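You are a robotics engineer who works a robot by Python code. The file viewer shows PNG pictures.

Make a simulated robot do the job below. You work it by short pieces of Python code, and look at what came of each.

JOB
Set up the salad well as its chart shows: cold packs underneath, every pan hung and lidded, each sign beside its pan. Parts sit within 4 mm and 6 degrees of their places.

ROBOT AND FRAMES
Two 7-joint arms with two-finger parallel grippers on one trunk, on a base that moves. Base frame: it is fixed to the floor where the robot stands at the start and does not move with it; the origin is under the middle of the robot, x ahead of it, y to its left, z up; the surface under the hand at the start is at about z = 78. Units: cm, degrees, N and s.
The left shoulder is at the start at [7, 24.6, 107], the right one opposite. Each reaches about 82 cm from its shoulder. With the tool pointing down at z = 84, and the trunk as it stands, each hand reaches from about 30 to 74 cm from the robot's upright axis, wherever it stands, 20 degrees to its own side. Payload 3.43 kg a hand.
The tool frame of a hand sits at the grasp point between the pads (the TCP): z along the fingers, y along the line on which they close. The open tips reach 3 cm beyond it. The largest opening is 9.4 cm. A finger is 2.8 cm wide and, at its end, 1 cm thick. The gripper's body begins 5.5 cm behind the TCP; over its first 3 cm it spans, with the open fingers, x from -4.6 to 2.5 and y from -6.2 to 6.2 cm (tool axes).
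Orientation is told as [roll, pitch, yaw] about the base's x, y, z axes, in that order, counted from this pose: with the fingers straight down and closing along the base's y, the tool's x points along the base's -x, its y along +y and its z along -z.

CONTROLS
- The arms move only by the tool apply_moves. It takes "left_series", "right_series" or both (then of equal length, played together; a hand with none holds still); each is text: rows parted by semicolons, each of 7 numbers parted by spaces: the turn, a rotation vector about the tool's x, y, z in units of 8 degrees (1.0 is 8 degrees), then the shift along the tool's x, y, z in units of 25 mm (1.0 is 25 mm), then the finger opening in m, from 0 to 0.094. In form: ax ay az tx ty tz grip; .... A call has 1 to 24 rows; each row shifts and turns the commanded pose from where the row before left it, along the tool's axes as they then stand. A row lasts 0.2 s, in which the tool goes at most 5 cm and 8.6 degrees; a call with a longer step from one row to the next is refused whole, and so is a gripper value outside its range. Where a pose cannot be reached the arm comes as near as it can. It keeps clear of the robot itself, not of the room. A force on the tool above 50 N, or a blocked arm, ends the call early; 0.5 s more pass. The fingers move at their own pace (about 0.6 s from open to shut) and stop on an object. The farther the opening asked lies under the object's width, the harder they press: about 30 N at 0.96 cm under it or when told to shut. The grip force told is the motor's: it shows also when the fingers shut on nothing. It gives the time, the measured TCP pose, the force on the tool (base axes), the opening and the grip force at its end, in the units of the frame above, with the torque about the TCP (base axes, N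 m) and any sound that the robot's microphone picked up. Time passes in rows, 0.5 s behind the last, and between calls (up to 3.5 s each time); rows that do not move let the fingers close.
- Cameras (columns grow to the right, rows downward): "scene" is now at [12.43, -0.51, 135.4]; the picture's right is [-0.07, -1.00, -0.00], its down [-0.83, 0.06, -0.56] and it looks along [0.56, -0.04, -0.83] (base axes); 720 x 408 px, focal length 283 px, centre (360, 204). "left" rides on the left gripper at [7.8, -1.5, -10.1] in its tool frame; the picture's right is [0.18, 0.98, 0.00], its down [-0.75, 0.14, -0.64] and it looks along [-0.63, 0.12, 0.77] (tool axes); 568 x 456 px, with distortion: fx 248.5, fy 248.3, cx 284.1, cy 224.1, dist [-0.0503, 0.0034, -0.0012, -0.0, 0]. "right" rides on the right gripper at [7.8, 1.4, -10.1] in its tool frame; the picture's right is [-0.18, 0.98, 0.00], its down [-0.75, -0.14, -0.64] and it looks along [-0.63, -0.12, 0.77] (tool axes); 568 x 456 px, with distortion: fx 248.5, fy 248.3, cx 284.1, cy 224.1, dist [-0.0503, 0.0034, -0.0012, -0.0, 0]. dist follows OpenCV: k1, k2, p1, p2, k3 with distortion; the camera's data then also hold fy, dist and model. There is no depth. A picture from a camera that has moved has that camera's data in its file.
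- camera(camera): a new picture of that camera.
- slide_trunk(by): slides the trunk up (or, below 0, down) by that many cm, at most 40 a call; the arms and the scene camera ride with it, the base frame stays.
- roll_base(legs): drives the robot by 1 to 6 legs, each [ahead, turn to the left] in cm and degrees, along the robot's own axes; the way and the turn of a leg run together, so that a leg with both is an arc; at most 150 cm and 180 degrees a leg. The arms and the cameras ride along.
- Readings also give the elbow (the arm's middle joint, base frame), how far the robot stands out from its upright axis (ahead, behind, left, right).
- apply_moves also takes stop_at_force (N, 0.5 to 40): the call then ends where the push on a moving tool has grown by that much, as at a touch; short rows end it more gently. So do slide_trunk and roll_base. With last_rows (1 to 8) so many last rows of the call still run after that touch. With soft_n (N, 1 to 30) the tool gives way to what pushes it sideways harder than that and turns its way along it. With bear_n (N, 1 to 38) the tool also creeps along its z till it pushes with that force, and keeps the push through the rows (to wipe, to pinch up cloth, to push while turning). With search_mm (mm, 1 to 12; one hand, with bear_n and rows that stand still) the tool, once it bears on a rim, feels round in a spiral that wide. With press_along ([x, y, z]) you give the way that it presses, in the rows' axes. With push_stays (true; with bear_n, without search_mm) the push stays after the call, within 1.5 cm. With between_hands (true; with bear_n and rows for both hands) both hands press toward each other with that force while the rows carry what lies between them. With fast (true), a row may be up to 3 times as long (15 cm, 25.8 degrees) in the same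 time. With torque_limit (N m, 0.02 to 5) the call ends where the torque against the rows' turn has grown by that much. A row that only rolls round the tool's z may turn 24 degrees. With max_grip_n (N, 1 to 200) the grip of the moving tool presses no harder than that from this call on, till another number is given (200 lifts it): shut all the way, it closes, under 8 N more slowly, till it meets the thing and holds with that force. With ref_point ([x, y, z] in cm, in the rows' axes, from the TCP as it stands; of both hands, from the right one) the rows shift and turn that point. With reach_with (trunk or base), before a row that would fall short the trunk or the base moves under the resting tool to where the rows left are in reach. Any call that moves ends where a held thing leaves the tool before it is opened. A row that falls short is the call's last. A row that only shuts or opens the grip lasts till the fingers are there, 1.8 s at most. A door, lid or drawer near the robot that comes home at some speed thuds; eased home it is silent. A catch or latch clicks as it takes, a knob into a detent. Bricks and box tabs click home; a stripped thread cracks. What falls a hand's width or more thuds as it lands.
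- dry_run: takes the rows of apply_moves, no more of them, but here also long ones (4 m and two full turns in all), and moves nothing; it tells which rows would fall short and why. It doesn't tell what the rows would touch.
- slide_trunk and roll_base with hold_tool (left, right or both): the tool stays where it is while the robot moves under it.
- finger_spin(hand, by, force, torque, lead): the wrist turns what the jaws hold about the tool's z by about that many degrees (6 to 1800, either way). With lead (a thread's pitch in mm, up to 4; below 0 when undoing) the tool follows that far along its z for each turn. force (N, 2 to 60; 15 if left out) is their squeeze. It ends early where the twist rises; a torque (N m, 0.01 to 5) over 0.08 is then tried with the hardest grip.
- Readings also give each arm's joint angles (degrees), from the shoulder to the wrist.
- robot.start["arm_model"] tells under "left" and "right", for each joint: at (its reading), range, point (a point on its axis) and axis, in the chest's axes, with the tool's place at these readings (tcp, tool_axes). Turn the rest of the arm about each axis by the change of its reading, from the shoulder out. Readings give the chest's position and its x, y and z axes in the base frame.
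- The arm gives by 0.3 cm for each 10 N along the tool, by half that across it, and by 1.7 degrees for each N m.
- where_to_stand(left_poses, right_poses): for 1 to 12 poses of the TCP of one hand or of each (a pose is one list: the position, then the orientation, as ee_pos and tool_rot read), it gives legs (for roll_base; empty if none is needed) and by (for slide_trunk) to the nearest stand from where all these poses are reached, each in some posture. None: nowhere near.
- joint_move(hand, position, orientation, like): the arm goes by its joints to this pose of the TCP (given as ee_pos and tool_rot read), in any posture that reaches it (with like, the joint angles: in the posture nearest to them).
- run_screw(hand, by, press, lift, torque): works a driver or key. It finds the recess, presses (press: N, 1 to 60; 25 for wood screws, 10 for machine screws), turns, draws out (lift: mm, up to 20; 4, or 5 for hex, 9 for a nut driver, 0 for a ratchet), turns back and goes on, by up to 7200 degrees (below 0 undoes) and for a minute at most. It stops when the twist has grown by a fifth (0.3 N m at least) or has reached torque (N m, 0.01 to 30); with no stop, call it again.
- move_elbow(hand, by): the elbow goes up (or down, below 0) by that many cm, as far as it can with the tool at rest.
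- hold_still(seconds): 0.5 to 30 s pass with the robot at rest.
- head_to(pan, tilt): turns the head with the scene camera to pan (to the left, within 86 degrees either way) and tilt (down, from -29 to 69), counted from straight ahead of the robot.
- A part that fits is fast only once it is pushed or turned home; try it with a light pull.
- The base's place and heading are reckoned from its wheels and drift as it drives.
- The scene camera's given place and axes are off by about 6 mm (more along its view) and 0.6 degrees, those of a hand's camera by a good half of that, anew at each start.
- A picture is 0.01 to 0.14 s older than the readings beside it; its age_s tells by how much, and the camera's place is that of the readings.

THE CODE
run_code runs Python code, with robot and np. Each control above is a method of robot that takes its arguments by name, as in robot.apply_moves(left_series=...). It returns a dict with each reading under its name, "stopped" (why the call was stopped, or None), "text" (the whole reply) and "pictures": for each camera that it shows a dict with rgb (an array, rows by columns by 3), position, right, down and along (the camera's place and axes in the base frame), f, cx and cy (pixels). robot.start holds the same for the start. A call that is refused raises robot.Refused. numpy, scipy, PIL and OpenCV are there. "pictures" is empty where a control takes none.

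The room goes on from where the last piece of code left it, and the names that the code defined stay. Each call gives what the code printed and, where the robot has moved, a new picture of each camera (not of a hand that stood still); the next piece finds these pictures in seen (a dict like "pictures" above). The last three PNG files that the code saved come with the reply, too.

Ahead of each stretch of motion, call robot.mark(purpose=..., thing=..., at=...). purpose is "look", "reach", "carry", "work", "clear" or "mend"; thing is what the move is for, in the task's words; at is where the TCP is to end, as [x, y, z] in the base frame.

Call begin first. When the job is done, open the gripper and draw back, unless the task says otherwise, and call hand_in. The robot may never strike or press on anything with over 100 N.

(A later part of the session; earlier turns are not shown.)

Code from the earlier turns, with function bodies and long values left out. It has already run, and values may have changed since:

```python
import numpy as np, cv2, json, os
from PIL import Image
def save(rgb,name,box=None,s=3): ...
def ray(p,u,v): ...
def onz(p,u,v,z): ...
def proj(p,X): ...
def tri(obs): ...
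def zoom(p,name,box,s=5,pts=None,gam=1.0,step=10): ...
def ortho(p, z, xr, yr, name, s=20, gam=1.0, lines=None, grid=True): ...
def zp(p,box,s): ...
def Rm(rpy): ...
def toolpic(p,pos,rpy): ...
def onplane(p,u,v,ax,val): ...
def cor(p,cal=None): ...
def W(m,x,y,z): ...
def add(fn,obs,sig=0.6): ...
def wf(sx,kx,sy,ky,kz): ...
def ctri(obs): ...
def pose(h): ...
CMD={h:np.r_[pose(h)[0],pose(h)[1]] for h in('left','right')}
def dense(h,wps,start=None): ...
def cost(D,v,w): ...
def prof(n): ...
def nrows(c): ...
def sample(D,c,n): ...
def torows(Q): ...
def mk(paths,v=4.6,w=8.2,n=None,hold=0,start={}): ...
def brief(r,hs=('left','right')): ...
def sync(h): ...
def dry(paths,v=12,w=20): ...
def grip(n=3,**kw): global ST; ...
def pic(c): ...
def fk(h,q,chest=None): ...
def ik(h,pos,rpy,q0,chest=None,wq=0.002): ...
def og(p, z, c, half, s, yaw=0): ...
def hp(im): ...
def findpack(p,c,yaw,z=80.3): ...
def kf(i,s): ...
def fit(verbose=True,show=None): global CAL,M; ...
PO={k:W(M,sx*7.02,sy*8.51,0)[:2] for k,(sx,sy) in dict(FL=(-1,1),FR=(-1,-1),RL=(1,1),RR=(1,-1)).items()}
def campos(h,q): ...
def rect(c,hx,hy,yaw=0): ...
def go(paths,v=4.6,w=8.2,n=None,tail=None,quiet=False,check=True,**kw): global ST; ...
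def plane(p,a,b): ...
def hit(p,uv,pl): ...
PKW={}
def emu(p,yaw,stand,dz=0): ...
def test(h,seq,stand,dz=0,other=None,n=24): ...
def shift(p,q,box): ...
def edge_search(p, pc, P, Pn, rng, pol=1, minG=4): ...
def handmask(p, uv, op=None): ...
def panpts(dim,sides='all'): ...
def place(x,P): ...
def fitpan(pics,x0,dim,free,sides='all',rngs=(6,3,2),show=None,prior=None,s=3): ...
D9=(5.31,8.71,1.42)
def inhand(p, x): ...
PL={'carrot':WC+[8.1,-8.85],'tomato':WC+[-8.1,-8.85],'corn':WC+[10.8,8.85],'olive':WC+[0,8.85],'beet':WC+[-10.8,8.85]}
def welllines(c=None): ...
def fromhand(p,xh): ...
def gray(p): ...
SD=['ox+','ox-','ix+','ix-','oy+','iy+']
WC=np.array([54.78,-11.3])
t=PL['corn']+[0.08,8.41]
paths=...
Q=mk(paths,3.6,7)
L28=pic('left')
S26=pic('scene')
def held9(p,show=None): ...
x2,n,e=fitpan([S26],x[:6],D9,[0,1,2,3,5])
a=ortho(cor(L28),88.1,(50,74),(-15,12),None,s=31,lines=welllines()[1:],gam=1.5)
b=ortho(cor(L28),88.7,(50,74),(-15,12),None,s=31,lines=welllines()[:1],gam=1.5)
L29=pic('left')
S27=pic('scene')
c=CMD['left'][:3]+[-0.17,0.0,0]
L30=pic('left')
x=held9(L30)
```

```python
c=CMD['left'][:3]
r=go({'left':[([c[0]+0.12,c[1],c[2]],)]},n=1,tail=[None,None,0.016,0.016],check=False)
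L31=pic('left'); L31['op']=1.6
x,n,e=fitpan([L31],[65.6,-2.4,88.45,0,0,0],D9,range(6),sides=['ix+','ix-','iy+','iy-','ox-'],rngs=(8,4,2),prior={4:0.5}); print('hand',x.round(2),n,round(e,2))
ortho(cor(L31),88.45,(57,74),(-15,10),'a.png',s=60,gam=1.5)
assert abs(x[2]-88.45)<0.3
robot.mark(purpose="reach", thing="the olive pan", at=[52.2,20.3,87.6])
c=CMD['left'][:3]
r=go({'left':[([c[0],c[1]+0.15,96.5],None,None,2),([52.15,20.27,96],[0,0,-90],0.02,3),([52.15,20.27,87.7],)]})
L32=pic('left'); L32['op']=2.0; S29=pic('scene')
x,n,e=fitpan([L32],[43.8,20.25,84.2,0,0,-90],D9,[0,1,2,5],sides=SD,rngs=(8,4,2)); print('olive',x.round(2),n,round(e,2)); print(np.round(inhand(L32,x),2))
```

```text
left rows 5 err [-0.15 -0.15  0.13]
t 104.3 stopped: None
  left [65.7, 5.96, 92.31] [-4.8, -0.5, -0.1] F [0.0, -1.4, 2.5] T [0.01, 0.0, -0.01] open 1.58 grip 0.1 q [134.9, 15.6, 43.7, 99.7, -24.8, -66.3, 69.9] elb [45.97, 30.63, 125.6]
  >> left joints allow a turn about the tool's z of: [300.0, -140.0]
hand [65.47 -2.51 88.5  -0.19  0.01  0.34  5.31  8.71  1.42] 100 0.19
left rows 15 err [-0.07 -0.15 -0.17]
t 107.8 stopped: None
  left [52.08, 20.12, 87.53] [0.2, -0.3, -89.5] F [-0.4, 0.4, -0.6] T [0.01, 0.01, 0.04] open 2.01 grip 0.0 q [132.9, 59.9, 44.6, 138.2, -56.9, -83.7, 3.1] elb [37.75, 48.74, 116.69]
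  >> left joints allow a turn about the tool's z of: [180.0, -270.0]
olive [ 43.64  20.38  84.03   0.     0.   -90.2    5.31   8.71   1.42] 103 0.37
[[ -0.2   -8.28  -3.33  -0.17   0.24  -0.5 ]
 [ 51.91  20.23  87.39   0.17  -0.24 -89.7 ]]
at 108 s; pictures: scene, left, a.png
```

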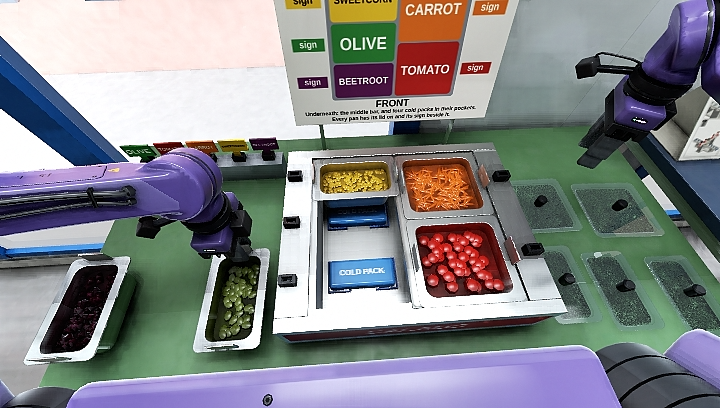

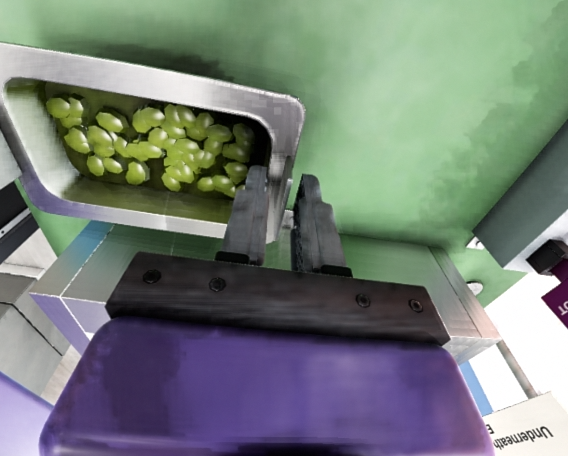

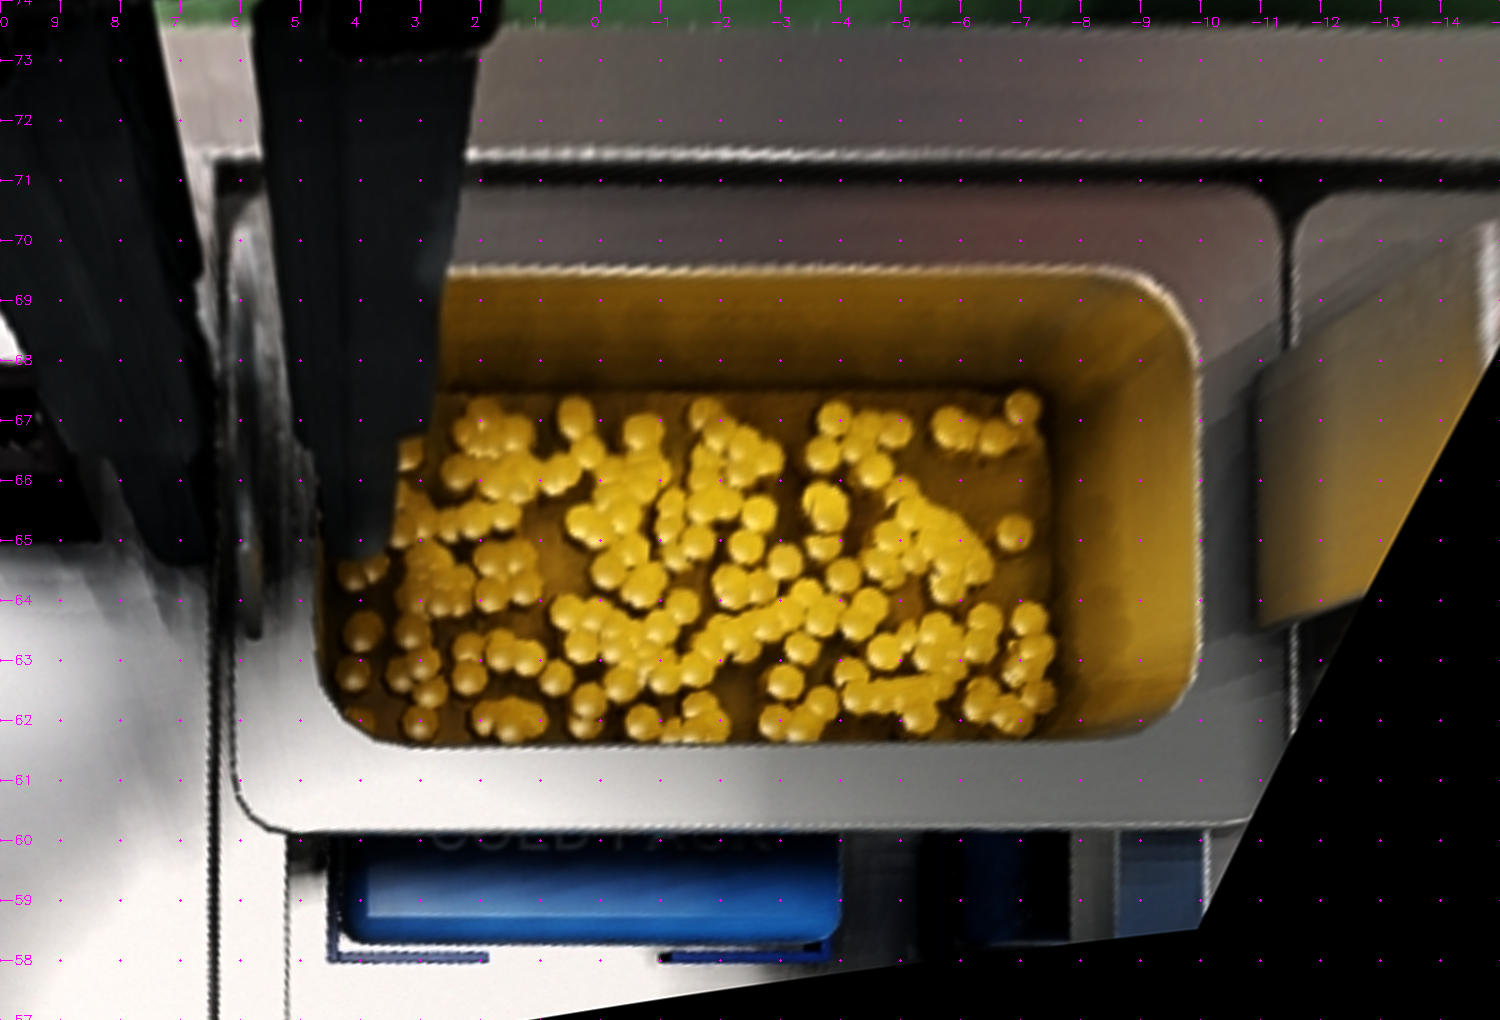

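```python
r=go({'left':[([52.2,20.35,88.15],[0,0,-90.3])]},n=1,tail=[None,0.0,0.0],check=False,quiet=True); print(r['left_opening'])
robot.mark(purpose="carry", thing="the olive pan", at=[54.8,6.0,92.2])
r=go({'left':[([52.5,20.35,90.8],[-5.5,0,-90.3])]},n=4,tail=[None,None])
L33=pic('left'); L33['op']=0.77
def held9(p,show=None,xh=(-0.1,-8.0,-4.55,5.8,0,0),pr=0.8):
    x,n,e=fitpan([p],fromhand(p,np.array(xh)),D9,range(6),sides=SD,rngs=(7,4,2),prior={5:0.15,4:0.3,3:pr},show=show); print('hand',x.round(2),n,round(e,2),np.round(inhand(p,x),2)); return x
x=held9(L33,'a.png',pr=2)
```

```text
0.27
left rows 6 err [-0.13 -0.2  -0.02]
t 110.9 stopped: None
  left [52.37, 20.15, 90.78] [-4.9, -0.1, -90.1] F [-0.4, 0.2, -4.1] T [-0.07, -0.4, 0.02] open 0.27 grip 30.0 q [136.3, 58.4, 47.0, 134.1, -43.1, -90.4, 0.1] elb [37.46, 48.07, 118.22]
  >> left joints allow a turn about the tool's z of: [190.0, -240.0]
hand [ 43.61  20.23  87.85  -7.03  -0.14 -90.67   5.31   8.71   1.42] 52 0.23 [[ -0.14  -8.32  -3.69  -2.11   0.05  -0.59]
 [ 52.22  20.08  90.81  -4.93  -0.14 -90.07]]
at 111 s; pictures: scene, left, a.png
```

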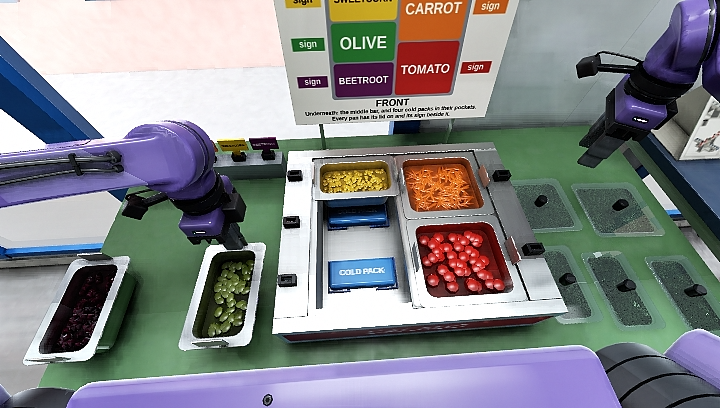

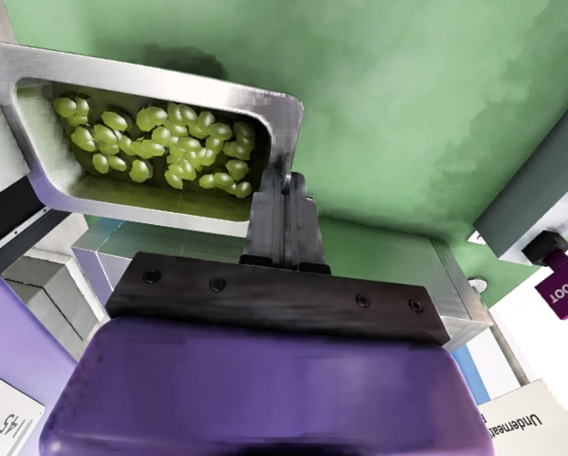

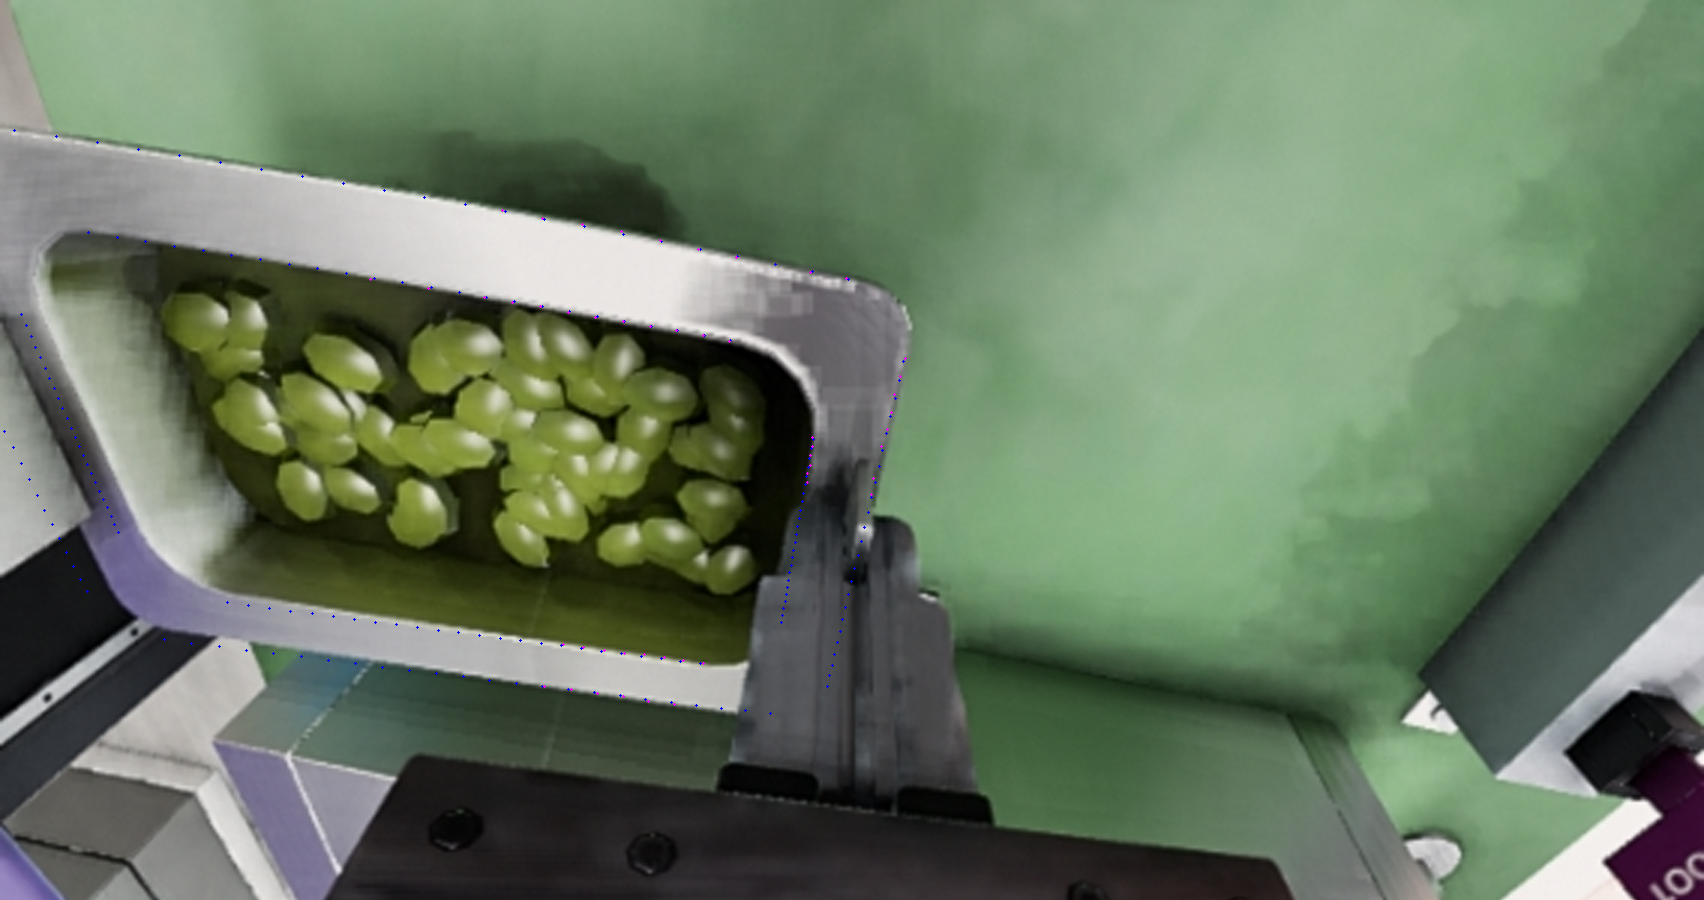

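```python
XH=(-0.15,-8.35,-3.85,0.5,0,0)
x=held9(L33,'a.png',xh=XH,pr=1)
x,n,e=fitpan([L33],fromhand(L33,np.array(XH)),D9,range(6),sides=SD+['iy-'],rngs=(4,3,2),prior={5:0.15,4:0.3}); print(x.round(2),n,round(e,2),np.round(inhand(L33,x)[0],2))
S30=pic('scene'); x2,n,e=fitpan([S30],x[:6],D9,[0,1,2,3,5]); print('scene',x2.round(2),n,round(e,2))
```

```text
hand [ 43.6   20.19  87.68  -4.44  -0.12 -90.1    5.31   8.71   1.42] 106 0.32 [[ -0.1   -8.32  -3.87   0.49   0.02  -0.03]
 [ 52.22  20.08  90.81  -4.93  -0.14 -90.07]]
[ 43.61  20.18  87.67  -4.55  -0.14 -90.08   5.31   8.71   1.42] 105 0.32 [-0.1  -8.32 -3.87  0.37 -0.   -0.01]
scene [ 43.5   20.16  88.09  -5.75  -0.14 -89.58   5.31   8.71   1.42] 180 0.23
at 111 s; pictures: a.png
```

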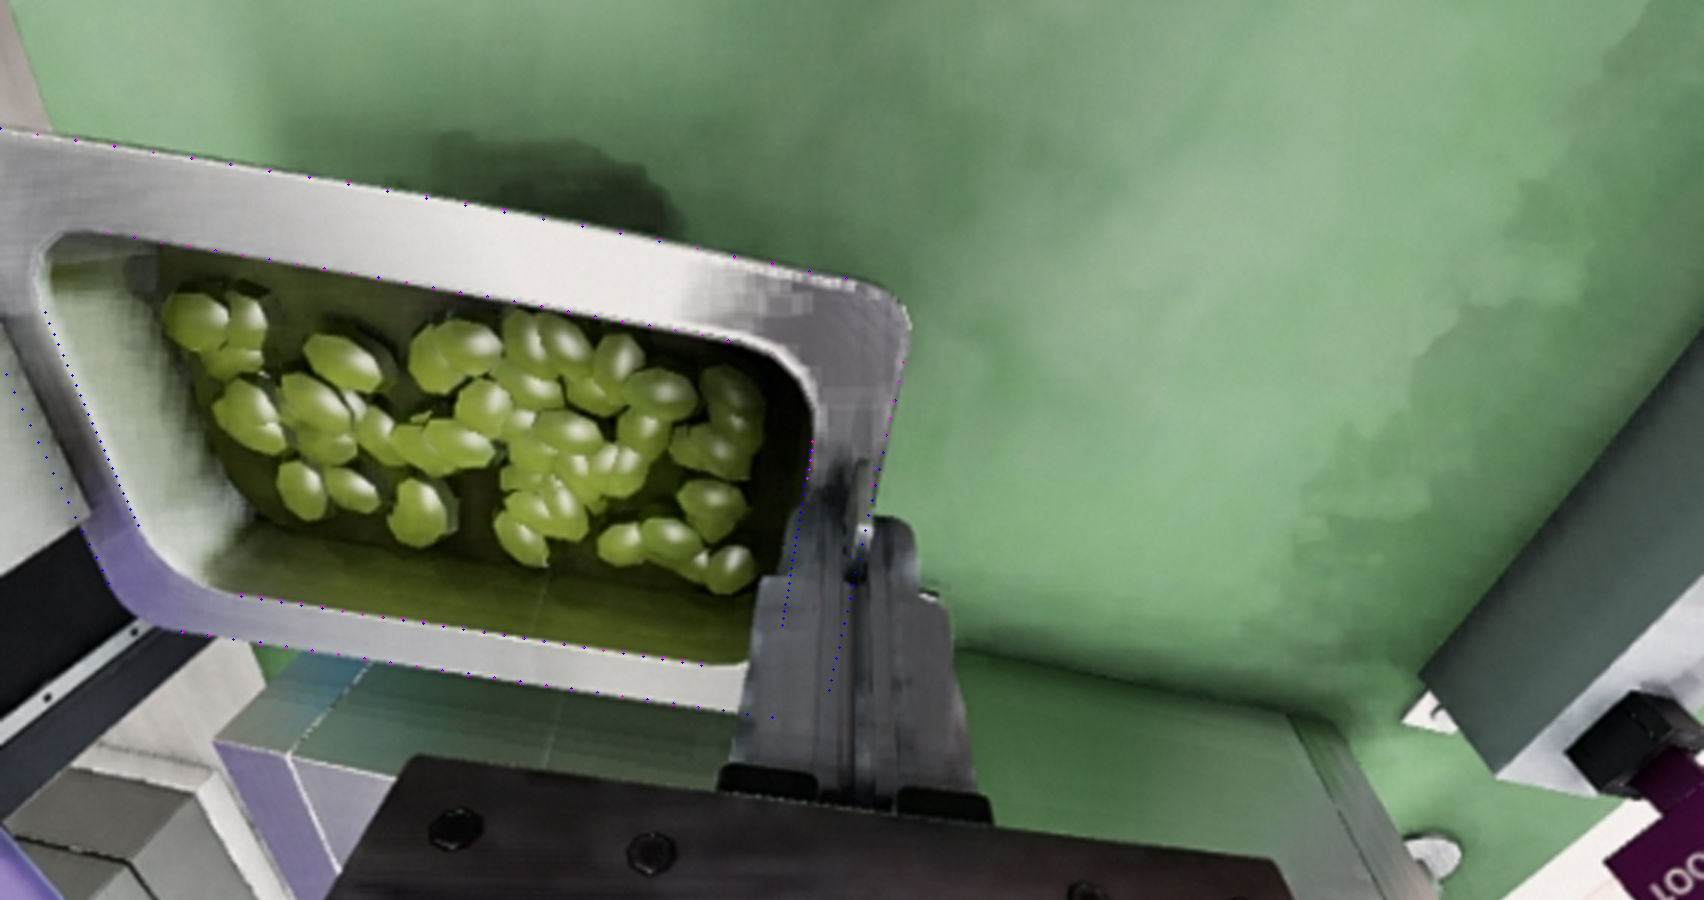

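```python
t=np.array([54.6+0.1,PL['olive'][1]+8.36])
paths={'left':[([55.5,20.3,102.4],[-0.4,0,-86],None,3),([55.5,9,102.5],[-0.4,0,-6],None,2.5),([*t,102],[-0.4,0,0.2],None,1.5),([*t,99.4],)]}
Q=mk(paths,3.6,7); print(len(Q['left'])-1,Q['left'][:,[0,1,2,5]].round(1).tolist())
r=go(paths,3.6,7)
L34=pic('left'); L34['op']=0.3; S31=pic('scene')
XH=(-0.1,-8.32,-3.87,0.4,0,0)
x=held9(L34,xh=XH,pr=0.3)
for k in('FL','RL'):
    try:
        sc,cc,a,l,uv=findpack(L34,PO[k],0,80.8); print(k,round(sc,2),cc.round(2),round(a,2),round(l,2),PKW[k])
    except Exception as ex: print(k,'no')
a=ortho(cor(L34),88.1,(42,66),(-15,12),None,s=31,lines=welllines()[1:],gam=1.5); b=ortho(cor(L34),90.6,(42,66),(-15,12),None,s=31,lines=welllines()[:1],gam=0.8)
Image.fromarray(np.hstack([a,b])).save('a.png')
```

```text
18 [[52.5, 20.4, 90.8, -90.3], [52.9, 20.3, 92.3, -89.7], [53.6, 20.3, 95.2, -88.7], [54.5, 20.3, 98.5, -87.4], [55.2, 19.9, 101.3, -83.2], [55.4, 18.9, 102.1, -76.5], [55.5, 18.0, 102.4, -69.7], [55.5, 17.1, 102.4, -63.0], [55.5, 16.1, 102.4, -56.3], [55.5, 15.1, 102.4, -49.5], [55.5, 14.2, 102.5, -42.8], [55.5, 13.2, 102.5, -36.0], [55.5, 12.3, 102.5, -29.3], [55.5, 11.3, 102.5, -22.6], [55.5, 10.3, 102.5, -15.8], [55.4, 9.1, 102.4, -9.1], [55.0, 7.2, 102.2, -2.3], [54.7, 6.0, 100.4, 0.2], [54.7, 6.0, 99.4, 0.2]]
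left rows 18 err [-0.05 -0.16 -0.09]
t 115.3 stopped: None
  left [54.65, 5.82, 99.31] [-0.1, 0.1, 0.5] F [-0.1, 0.2, -4.4] T [0.39, -0.03, 0.06] open 0.27 grip 29.8 q [155.0, 18.3, 47.8, 118.1, -14.5, -72.8, 81.1] elb [38.14, 31.96, 131.99]
  >> left joints allow a turn about the tool's z of: [330.0, -110.0]
hand [54.55 -2.66 95.48  0.22 -0.08  0.34  5.31  8.71  1.42] 101 0.38 [[-0.1  -8.35 -3.92  0.42 -0.07 -0.02]
 [54.6   5.7  99.37 -0.2  -0.01  0.36]]
FL 0.87 [47.86 -2.76 80.8 ] 0.07 6.98 [47.83426234 -2.73204159]
RL 0.18 [61.69 -1.8  80.8 ] -2.81 6.76 [61.83834342 -2.67856463]
at 115 s; pictures: scene, left, a.png
```

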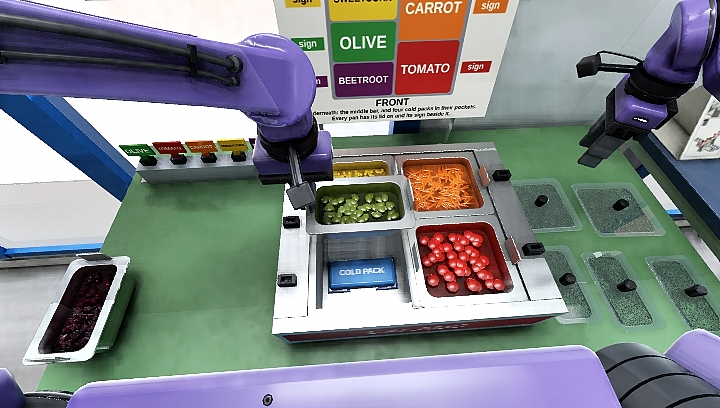

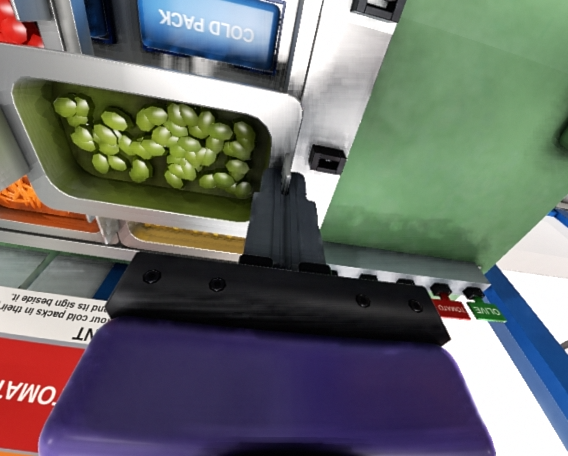

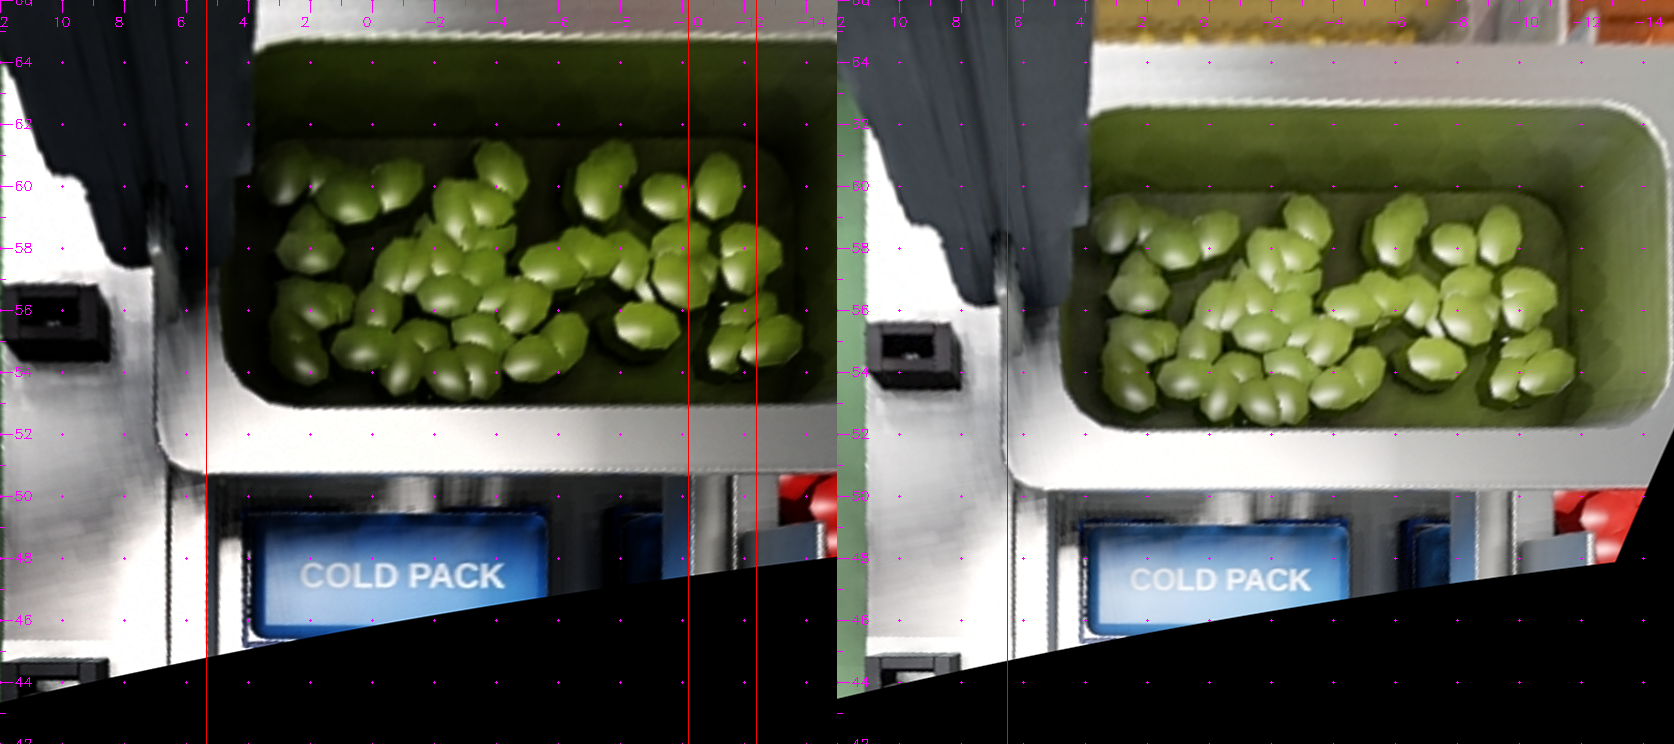

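```python
c=CMD['left'][:3]+[0.05,0.22,0]
r=go({'left':[([c[0],c[1],98.3],[-0.5,0,-0.05],None,0.5),([c[0],c[1],91.7],)]},n=17,stop_at_force=3.5)
L35=pic('left'); L35['op']=0.3; S32=pic('scene')
x=held9(L35,xh=XH,pr=0.3)
ortho(cor(L35),88.5,(46,63),(-15,10),'a.png',s=60,gam=1.5)
zoom(S32,'b.png',(280,145,430,255),10,gam=1.5)
```

```text
left rows 17 err [-0.01 -0.16  0.62]
t 119.1 stopped: stopped in row 17 (left hand): the force on the tool changed by as much as was asked; the commanded pose now lies on the row's line, as far along as the tool got
  left [54.74, 6.04, 92.32] [-0.5, 0.0, 0.0] F [0.0, 0.5, -4.1] T [0.4, 0.0, -0.01] open 0.27 grip 30.1 q [148.5, 15.1, 43.8, 121.9, -25.7, -59.4, 80.1] elb [41.06, 30.23, 130.71]
  >> left joints allow a turn about the tool's z of: [330.0, -130.0]
  >> stopped in row 17 (left hand): the force on the tool changed by as much as was asked; the commanded pose now lies on the row's line, as far along as the tool got
hand [54.57 -2.25 88.57 -0.26 -0.06 -0.09  5.31  8.71  1.42] 108 0.31 [[-0.13 -8.31 -3.85  0.4  -0.01 -0.02]
 [54.71  6.1  92.32 -0.66 -0.05 -0.07]]
at 119 s; pictures: scene, left, a.png, b.png
```

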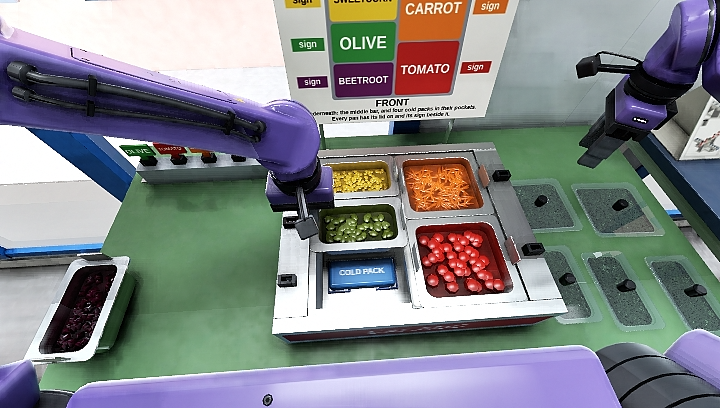

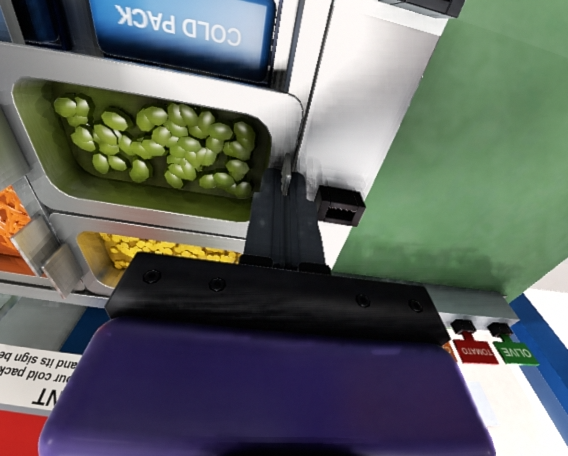

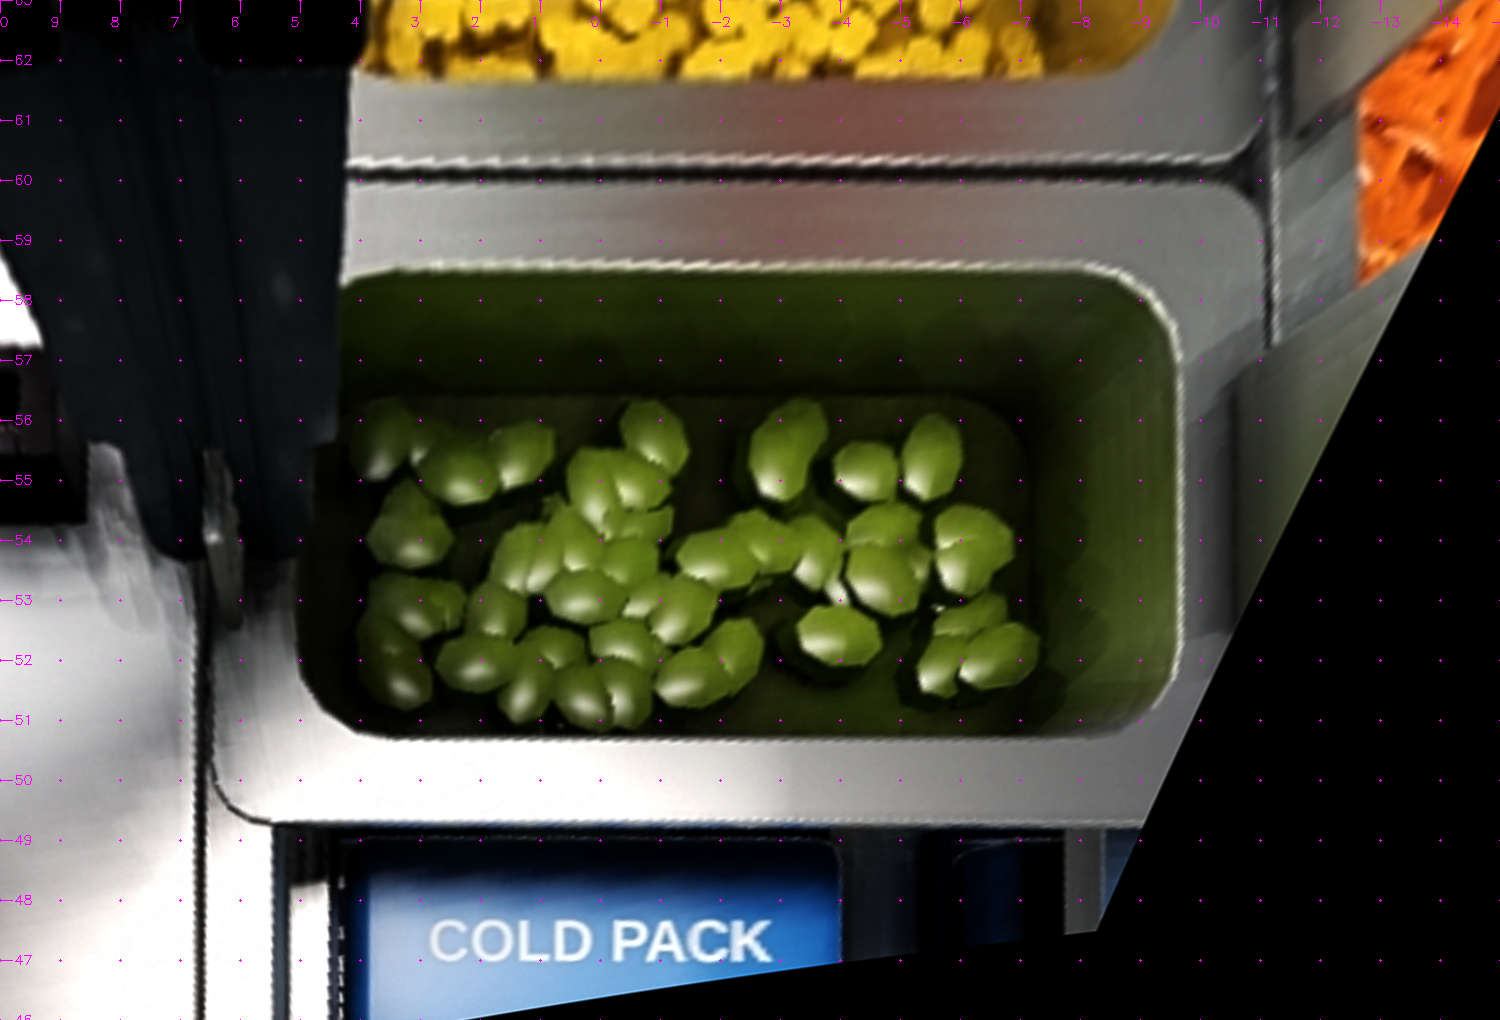

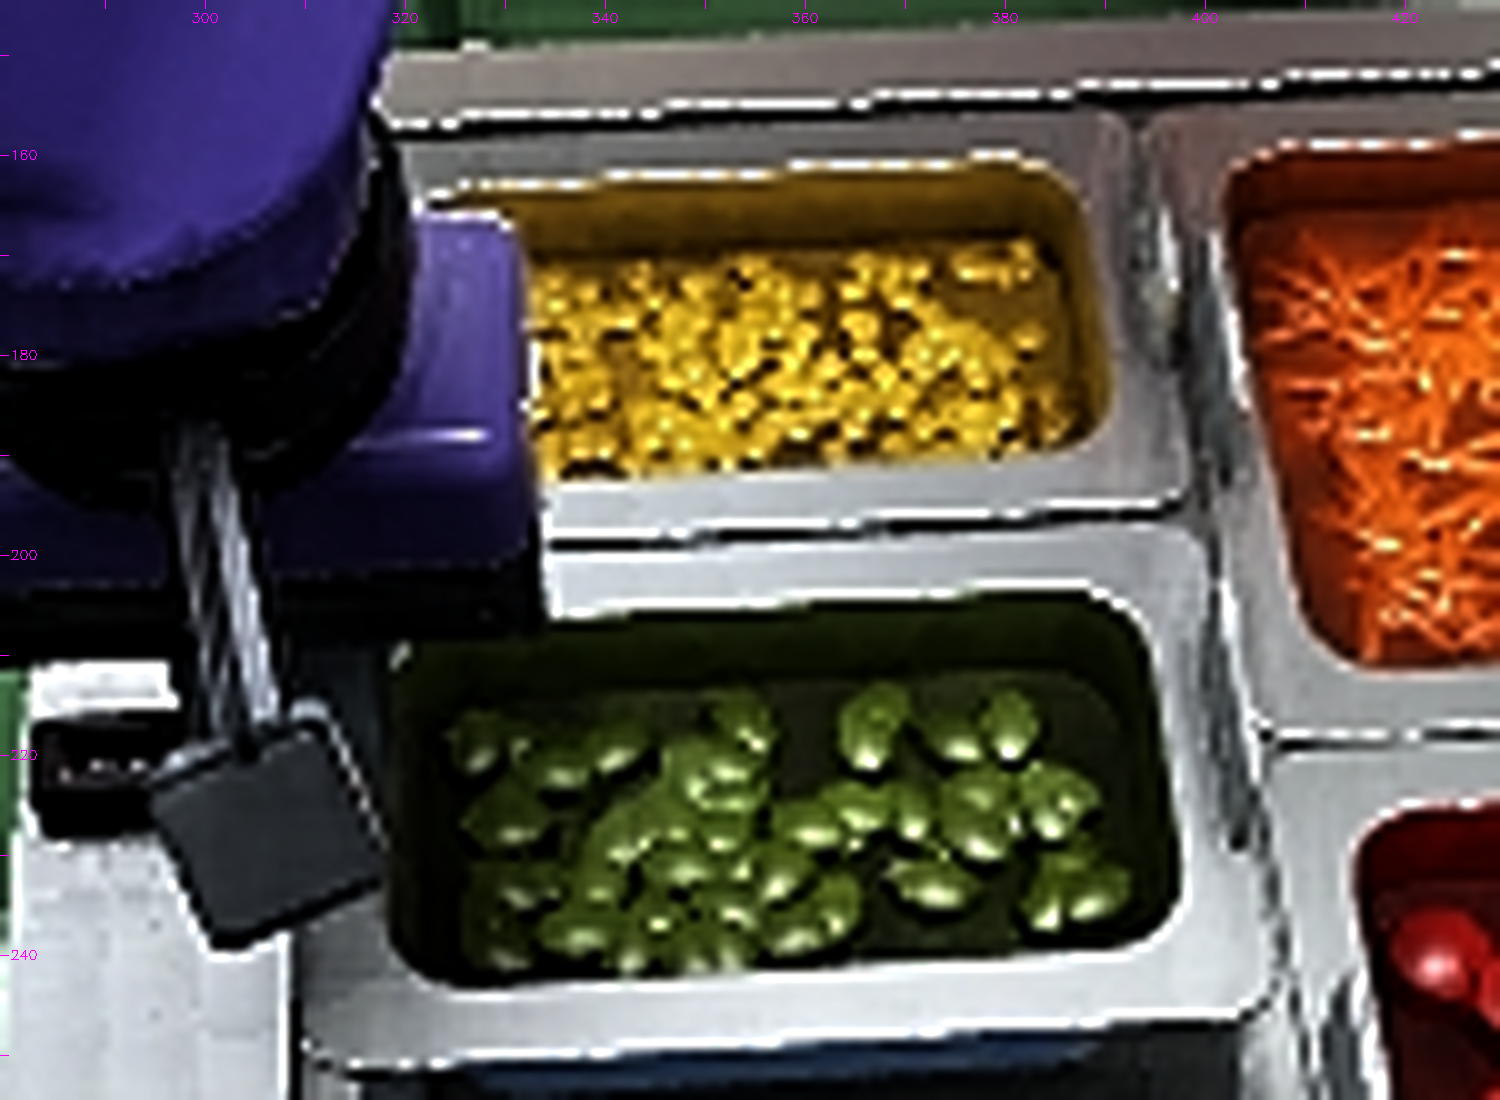

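```python
c=CMD['left'][:3]
r=go({'left':[([c[0]+0.4,c[1]-0.03,c[2]-0.03],[-0.4,0,0.1])]},n=2,tail=[None,None,0.015,0.015],check=False)
L36=pic('left'); L36['op']=1.5
x,n,e=fitpan([L36],[54.9,-2.3,88.5,0,0,0],D9,range(6),sides=['ix+','ix-','iy+','iy-','ox-'],rngs=(8,4,2),prior={4:0.5}); print('hand',x.round(2),n,round(e,2))
ortho(cor(L36),88.5,(46,63),(-15,10),'a.png',s=60,gam=1.5)
assert abs(x[2]-88.5)<0.3
robot.mark(purpose="reach", thing="the beetroot pan", at=[52.3,46.3,88.1])
c=CMD['left'][:3]
r=go({'left':[([c[0],c[1],96.8],None,None,2),([52.3,46.33,96],[0,0,-90.1],0.02,3),([52.3,46.33,88.05],)]})
L37=pic('left'); L37['op']=2.0; S33=pic('scene')
x,n,e=fitpan([L37],[43.9,46.3,84.2,0,0,-90],D9,[0,1,2,5],sides=SD,rngs=(8,4,2)); print('beet',x.round(2),n,round(e,2)); print(np.round(inhand(L37,x),2))
for k in('corn','olive'):
    x2,n,e=fitpan([S33],[*PL[k],88.45,0,0,0],D9,[0,1,5],sides=['ix+','ix-','iy+','iy-']); print(k,'scene',x2.round(2),n,round(e,2),PL[k])
```

```text
left rows 6 err [ 0.02 -0.08  0.01]
t 120.6 stopped: None
  left [55.16, 5.93, 92.3] [-0.5, -0.1, 0.2] F [0.4, 0.7, -0.3] T [0.0, 0.0, 0.02] open 1.43 grip 0.1 q [148.2, 14.6, 43.7, 121.0, -25.6, -59.5, 80.0] elb [41.17, 29.77, 130.37]
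  >> left joints allow a turn about the tool's z of: [330.0, -140.0]
hand [54.88 -2.51 88.5   0.1   0.04  0.06  5.31  8.71  1.42] 87 0.22
left rows 15 err [-0.36 -0.06 -0.17]
t 124.2 stopped: None
  left [51.94, 46.27, 87.88] [0.2, -0.2, -89.9] F [-0.5, 0.6, 0.7] T [0.01, 0.0, -0.01] open 2.04 grip 0.1 q [147.6, 115.7, 43.5, 123.1, -51.2, -138.5, -22.3] elb [20.37, 51.65, 97.0]
  >> left joints allow a turn about the tool's z of: [160.0, -200.0]
beet [ 43.85  46.28  84.12   0.     0.   -89.93   5.31   8.71   1.42] 98 0.24
[[ -0.12  -8.23  -3.73  -0.06   0.22   0.02]
 [ 52.08  46.18  87.85   0.06  -0.22 -89.94]]
corn scene [65.5  -2.35 88.45  0.    0.    0.06  5.31  8.71  1.42] 96 0.12 [65.58 -2.38]
olive scene [54.84 -2.42 88.45  0.    0.   -0.06  5.31  8.71  1.42] 95 0.11 [54.78 -2.38]
at 124 s; pictures: scene, left, a.png
```

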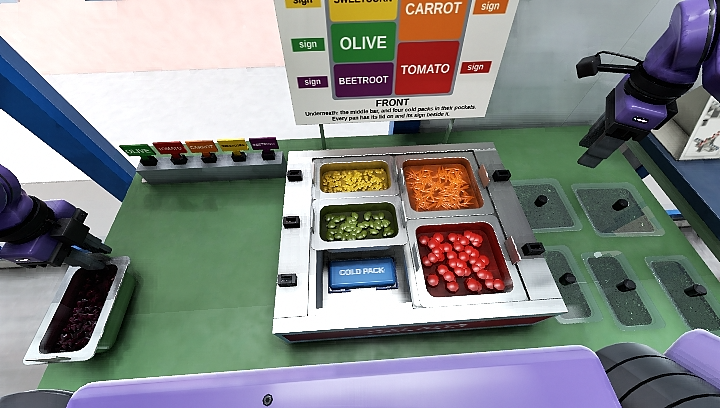

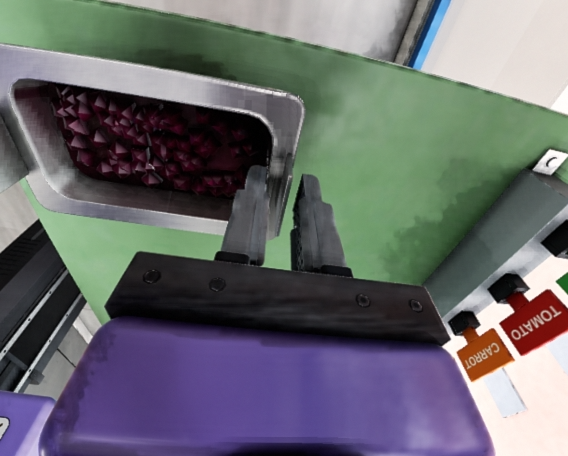

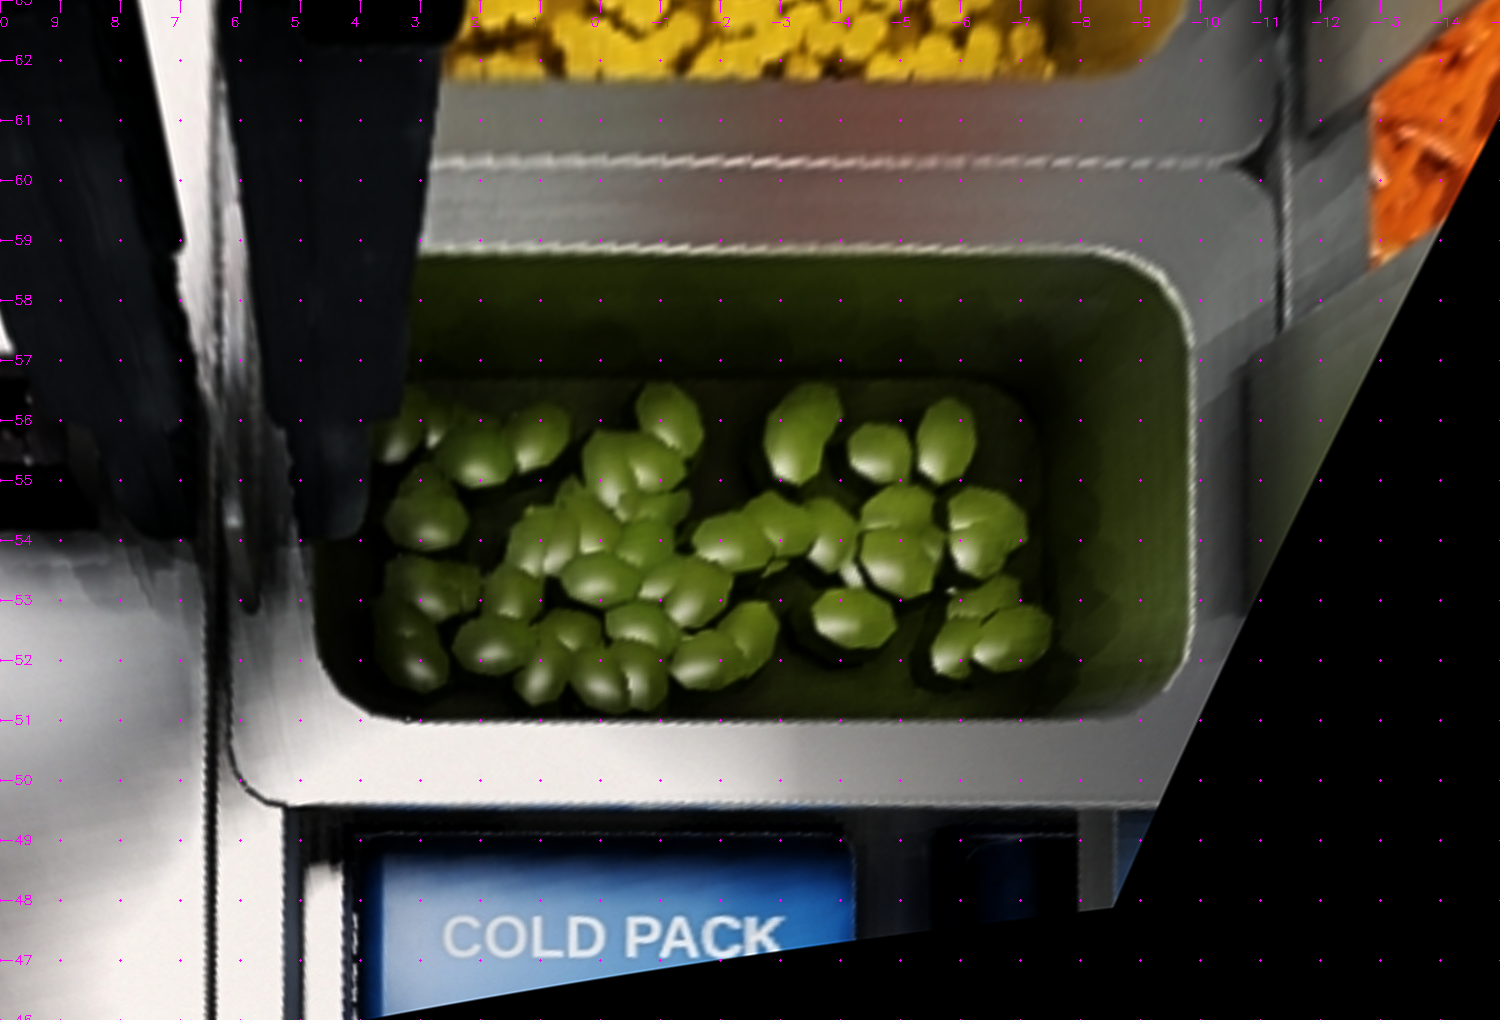

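```python
c=CMD['left'][:3]
r=go({'left':[([c[0]+0.1,c[1]+0.05,c[2]+0.13],[0,0,-90.05])]},n=1,tail=[None,0.0,0.0],check=False,quiet=True); print(r['left_opening'])
assert r['left_opening']<0.4
robot.mark(purpose="carry", thing="the beetroot pan", at=[44.2,6.0,92.3])
t=np.array([44.05+0.12,PL['beet'][1]+8.36])
paths={'left':[([53,46.3,91],[-0.4,0,-90],None,1.5),([54,43,100],[-0.4,0,-75],None,4),([49,23,102.5],[-0.4,0,-5],None,5),([*t,102.3],[-0.4,0,0],None,2),([*t,99.4],)]}
Q=mk(paths,3.8,7); print(len(Q['left'])-1,Q['left'][:,[0,1,2,5]].round(1).tolist())
r=go(paths,3.8,7)
L38=pic('left'); L38['op']=0.3; S34=pic('scene')
x=held9(L38,xh=XH,pr=0.5,show='b.png')
a=ortho(cor(L38),88.1,(36,60),(-15,12),None,s=31,lines=welllines()[1:],gam=1.5); b=ortho(cor(L38),88.7,(36,60),(-15,12),None,s=31,lines=welllines()[:1],gam=1.5)
Image.fromarray(np.hstack([a,b])).save('a.png')
```

```text
0.26
20 [[52.4, 46.4, 88.2, -90.0], [52.7, 46.3, 89.8, -90.0], [53.2, 45.6, 92.8, -87.0], [53.6, 44.4, 96.3, -81.2], [53.7, 42.7, 98.9, -74.5], [53.4, 40.9, 100.1, -67.6], [53.0, 38.9, 100.5, -60.8], [52.5, 37.0, 100.8, -54.0], [52.0, 35.0, 101.0, -47.2], [51.5, 33.1, 101.2, -40.3], [51.0, 31.1, 101.5, -33.5], [50.5, 29.2, 101.7, -26.7], [50.1, 27.2, 102.0, -19.9], [49.5, 24.9, 102.2, -13.0], [48.6, 21.6, 102.4, -6.6], [47.6, 18.0, 102.4, -3.5], [46.6, 14.5, 102.4, -2.5], [45.6, 10.9, 102.4, -1.5], [44.6, 7.4, 102.3, -0.4], [44.2, 6.0, 100.5, 0.0], [44.2, 6.0, 99.4, 0.0]]
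left rows 20 err [-0.08  0.03  0.13]
t 129.9 stopped: None
  left [44.09, 6.01, 99.53] [0.1, -0.2, 0.1] F [0.0, 0.2, -4.3] T [0.37, -0.02, 0.01] open 0.26 grip 29.8 q [139.1, 34.1, 74.5, 135.6, -25.5, -87.5, 115.7] elb [41.6, 38.43, 126.04]
  >> left joints allow a turn about the tool's z of: [350.0, -80.0]
hand [43.92 -2.37 95.54  0.58 -0.18  0.06  5.31  8.71  1.42] 102 0.33 [[-0.09 -8.33 -3.93  0.51  0.04 -0.03]
 [43.98  5.96 99.48  0.06 -0.22  0.09]]
at 130 s; pictures: scene, left, b.png, a.png
```

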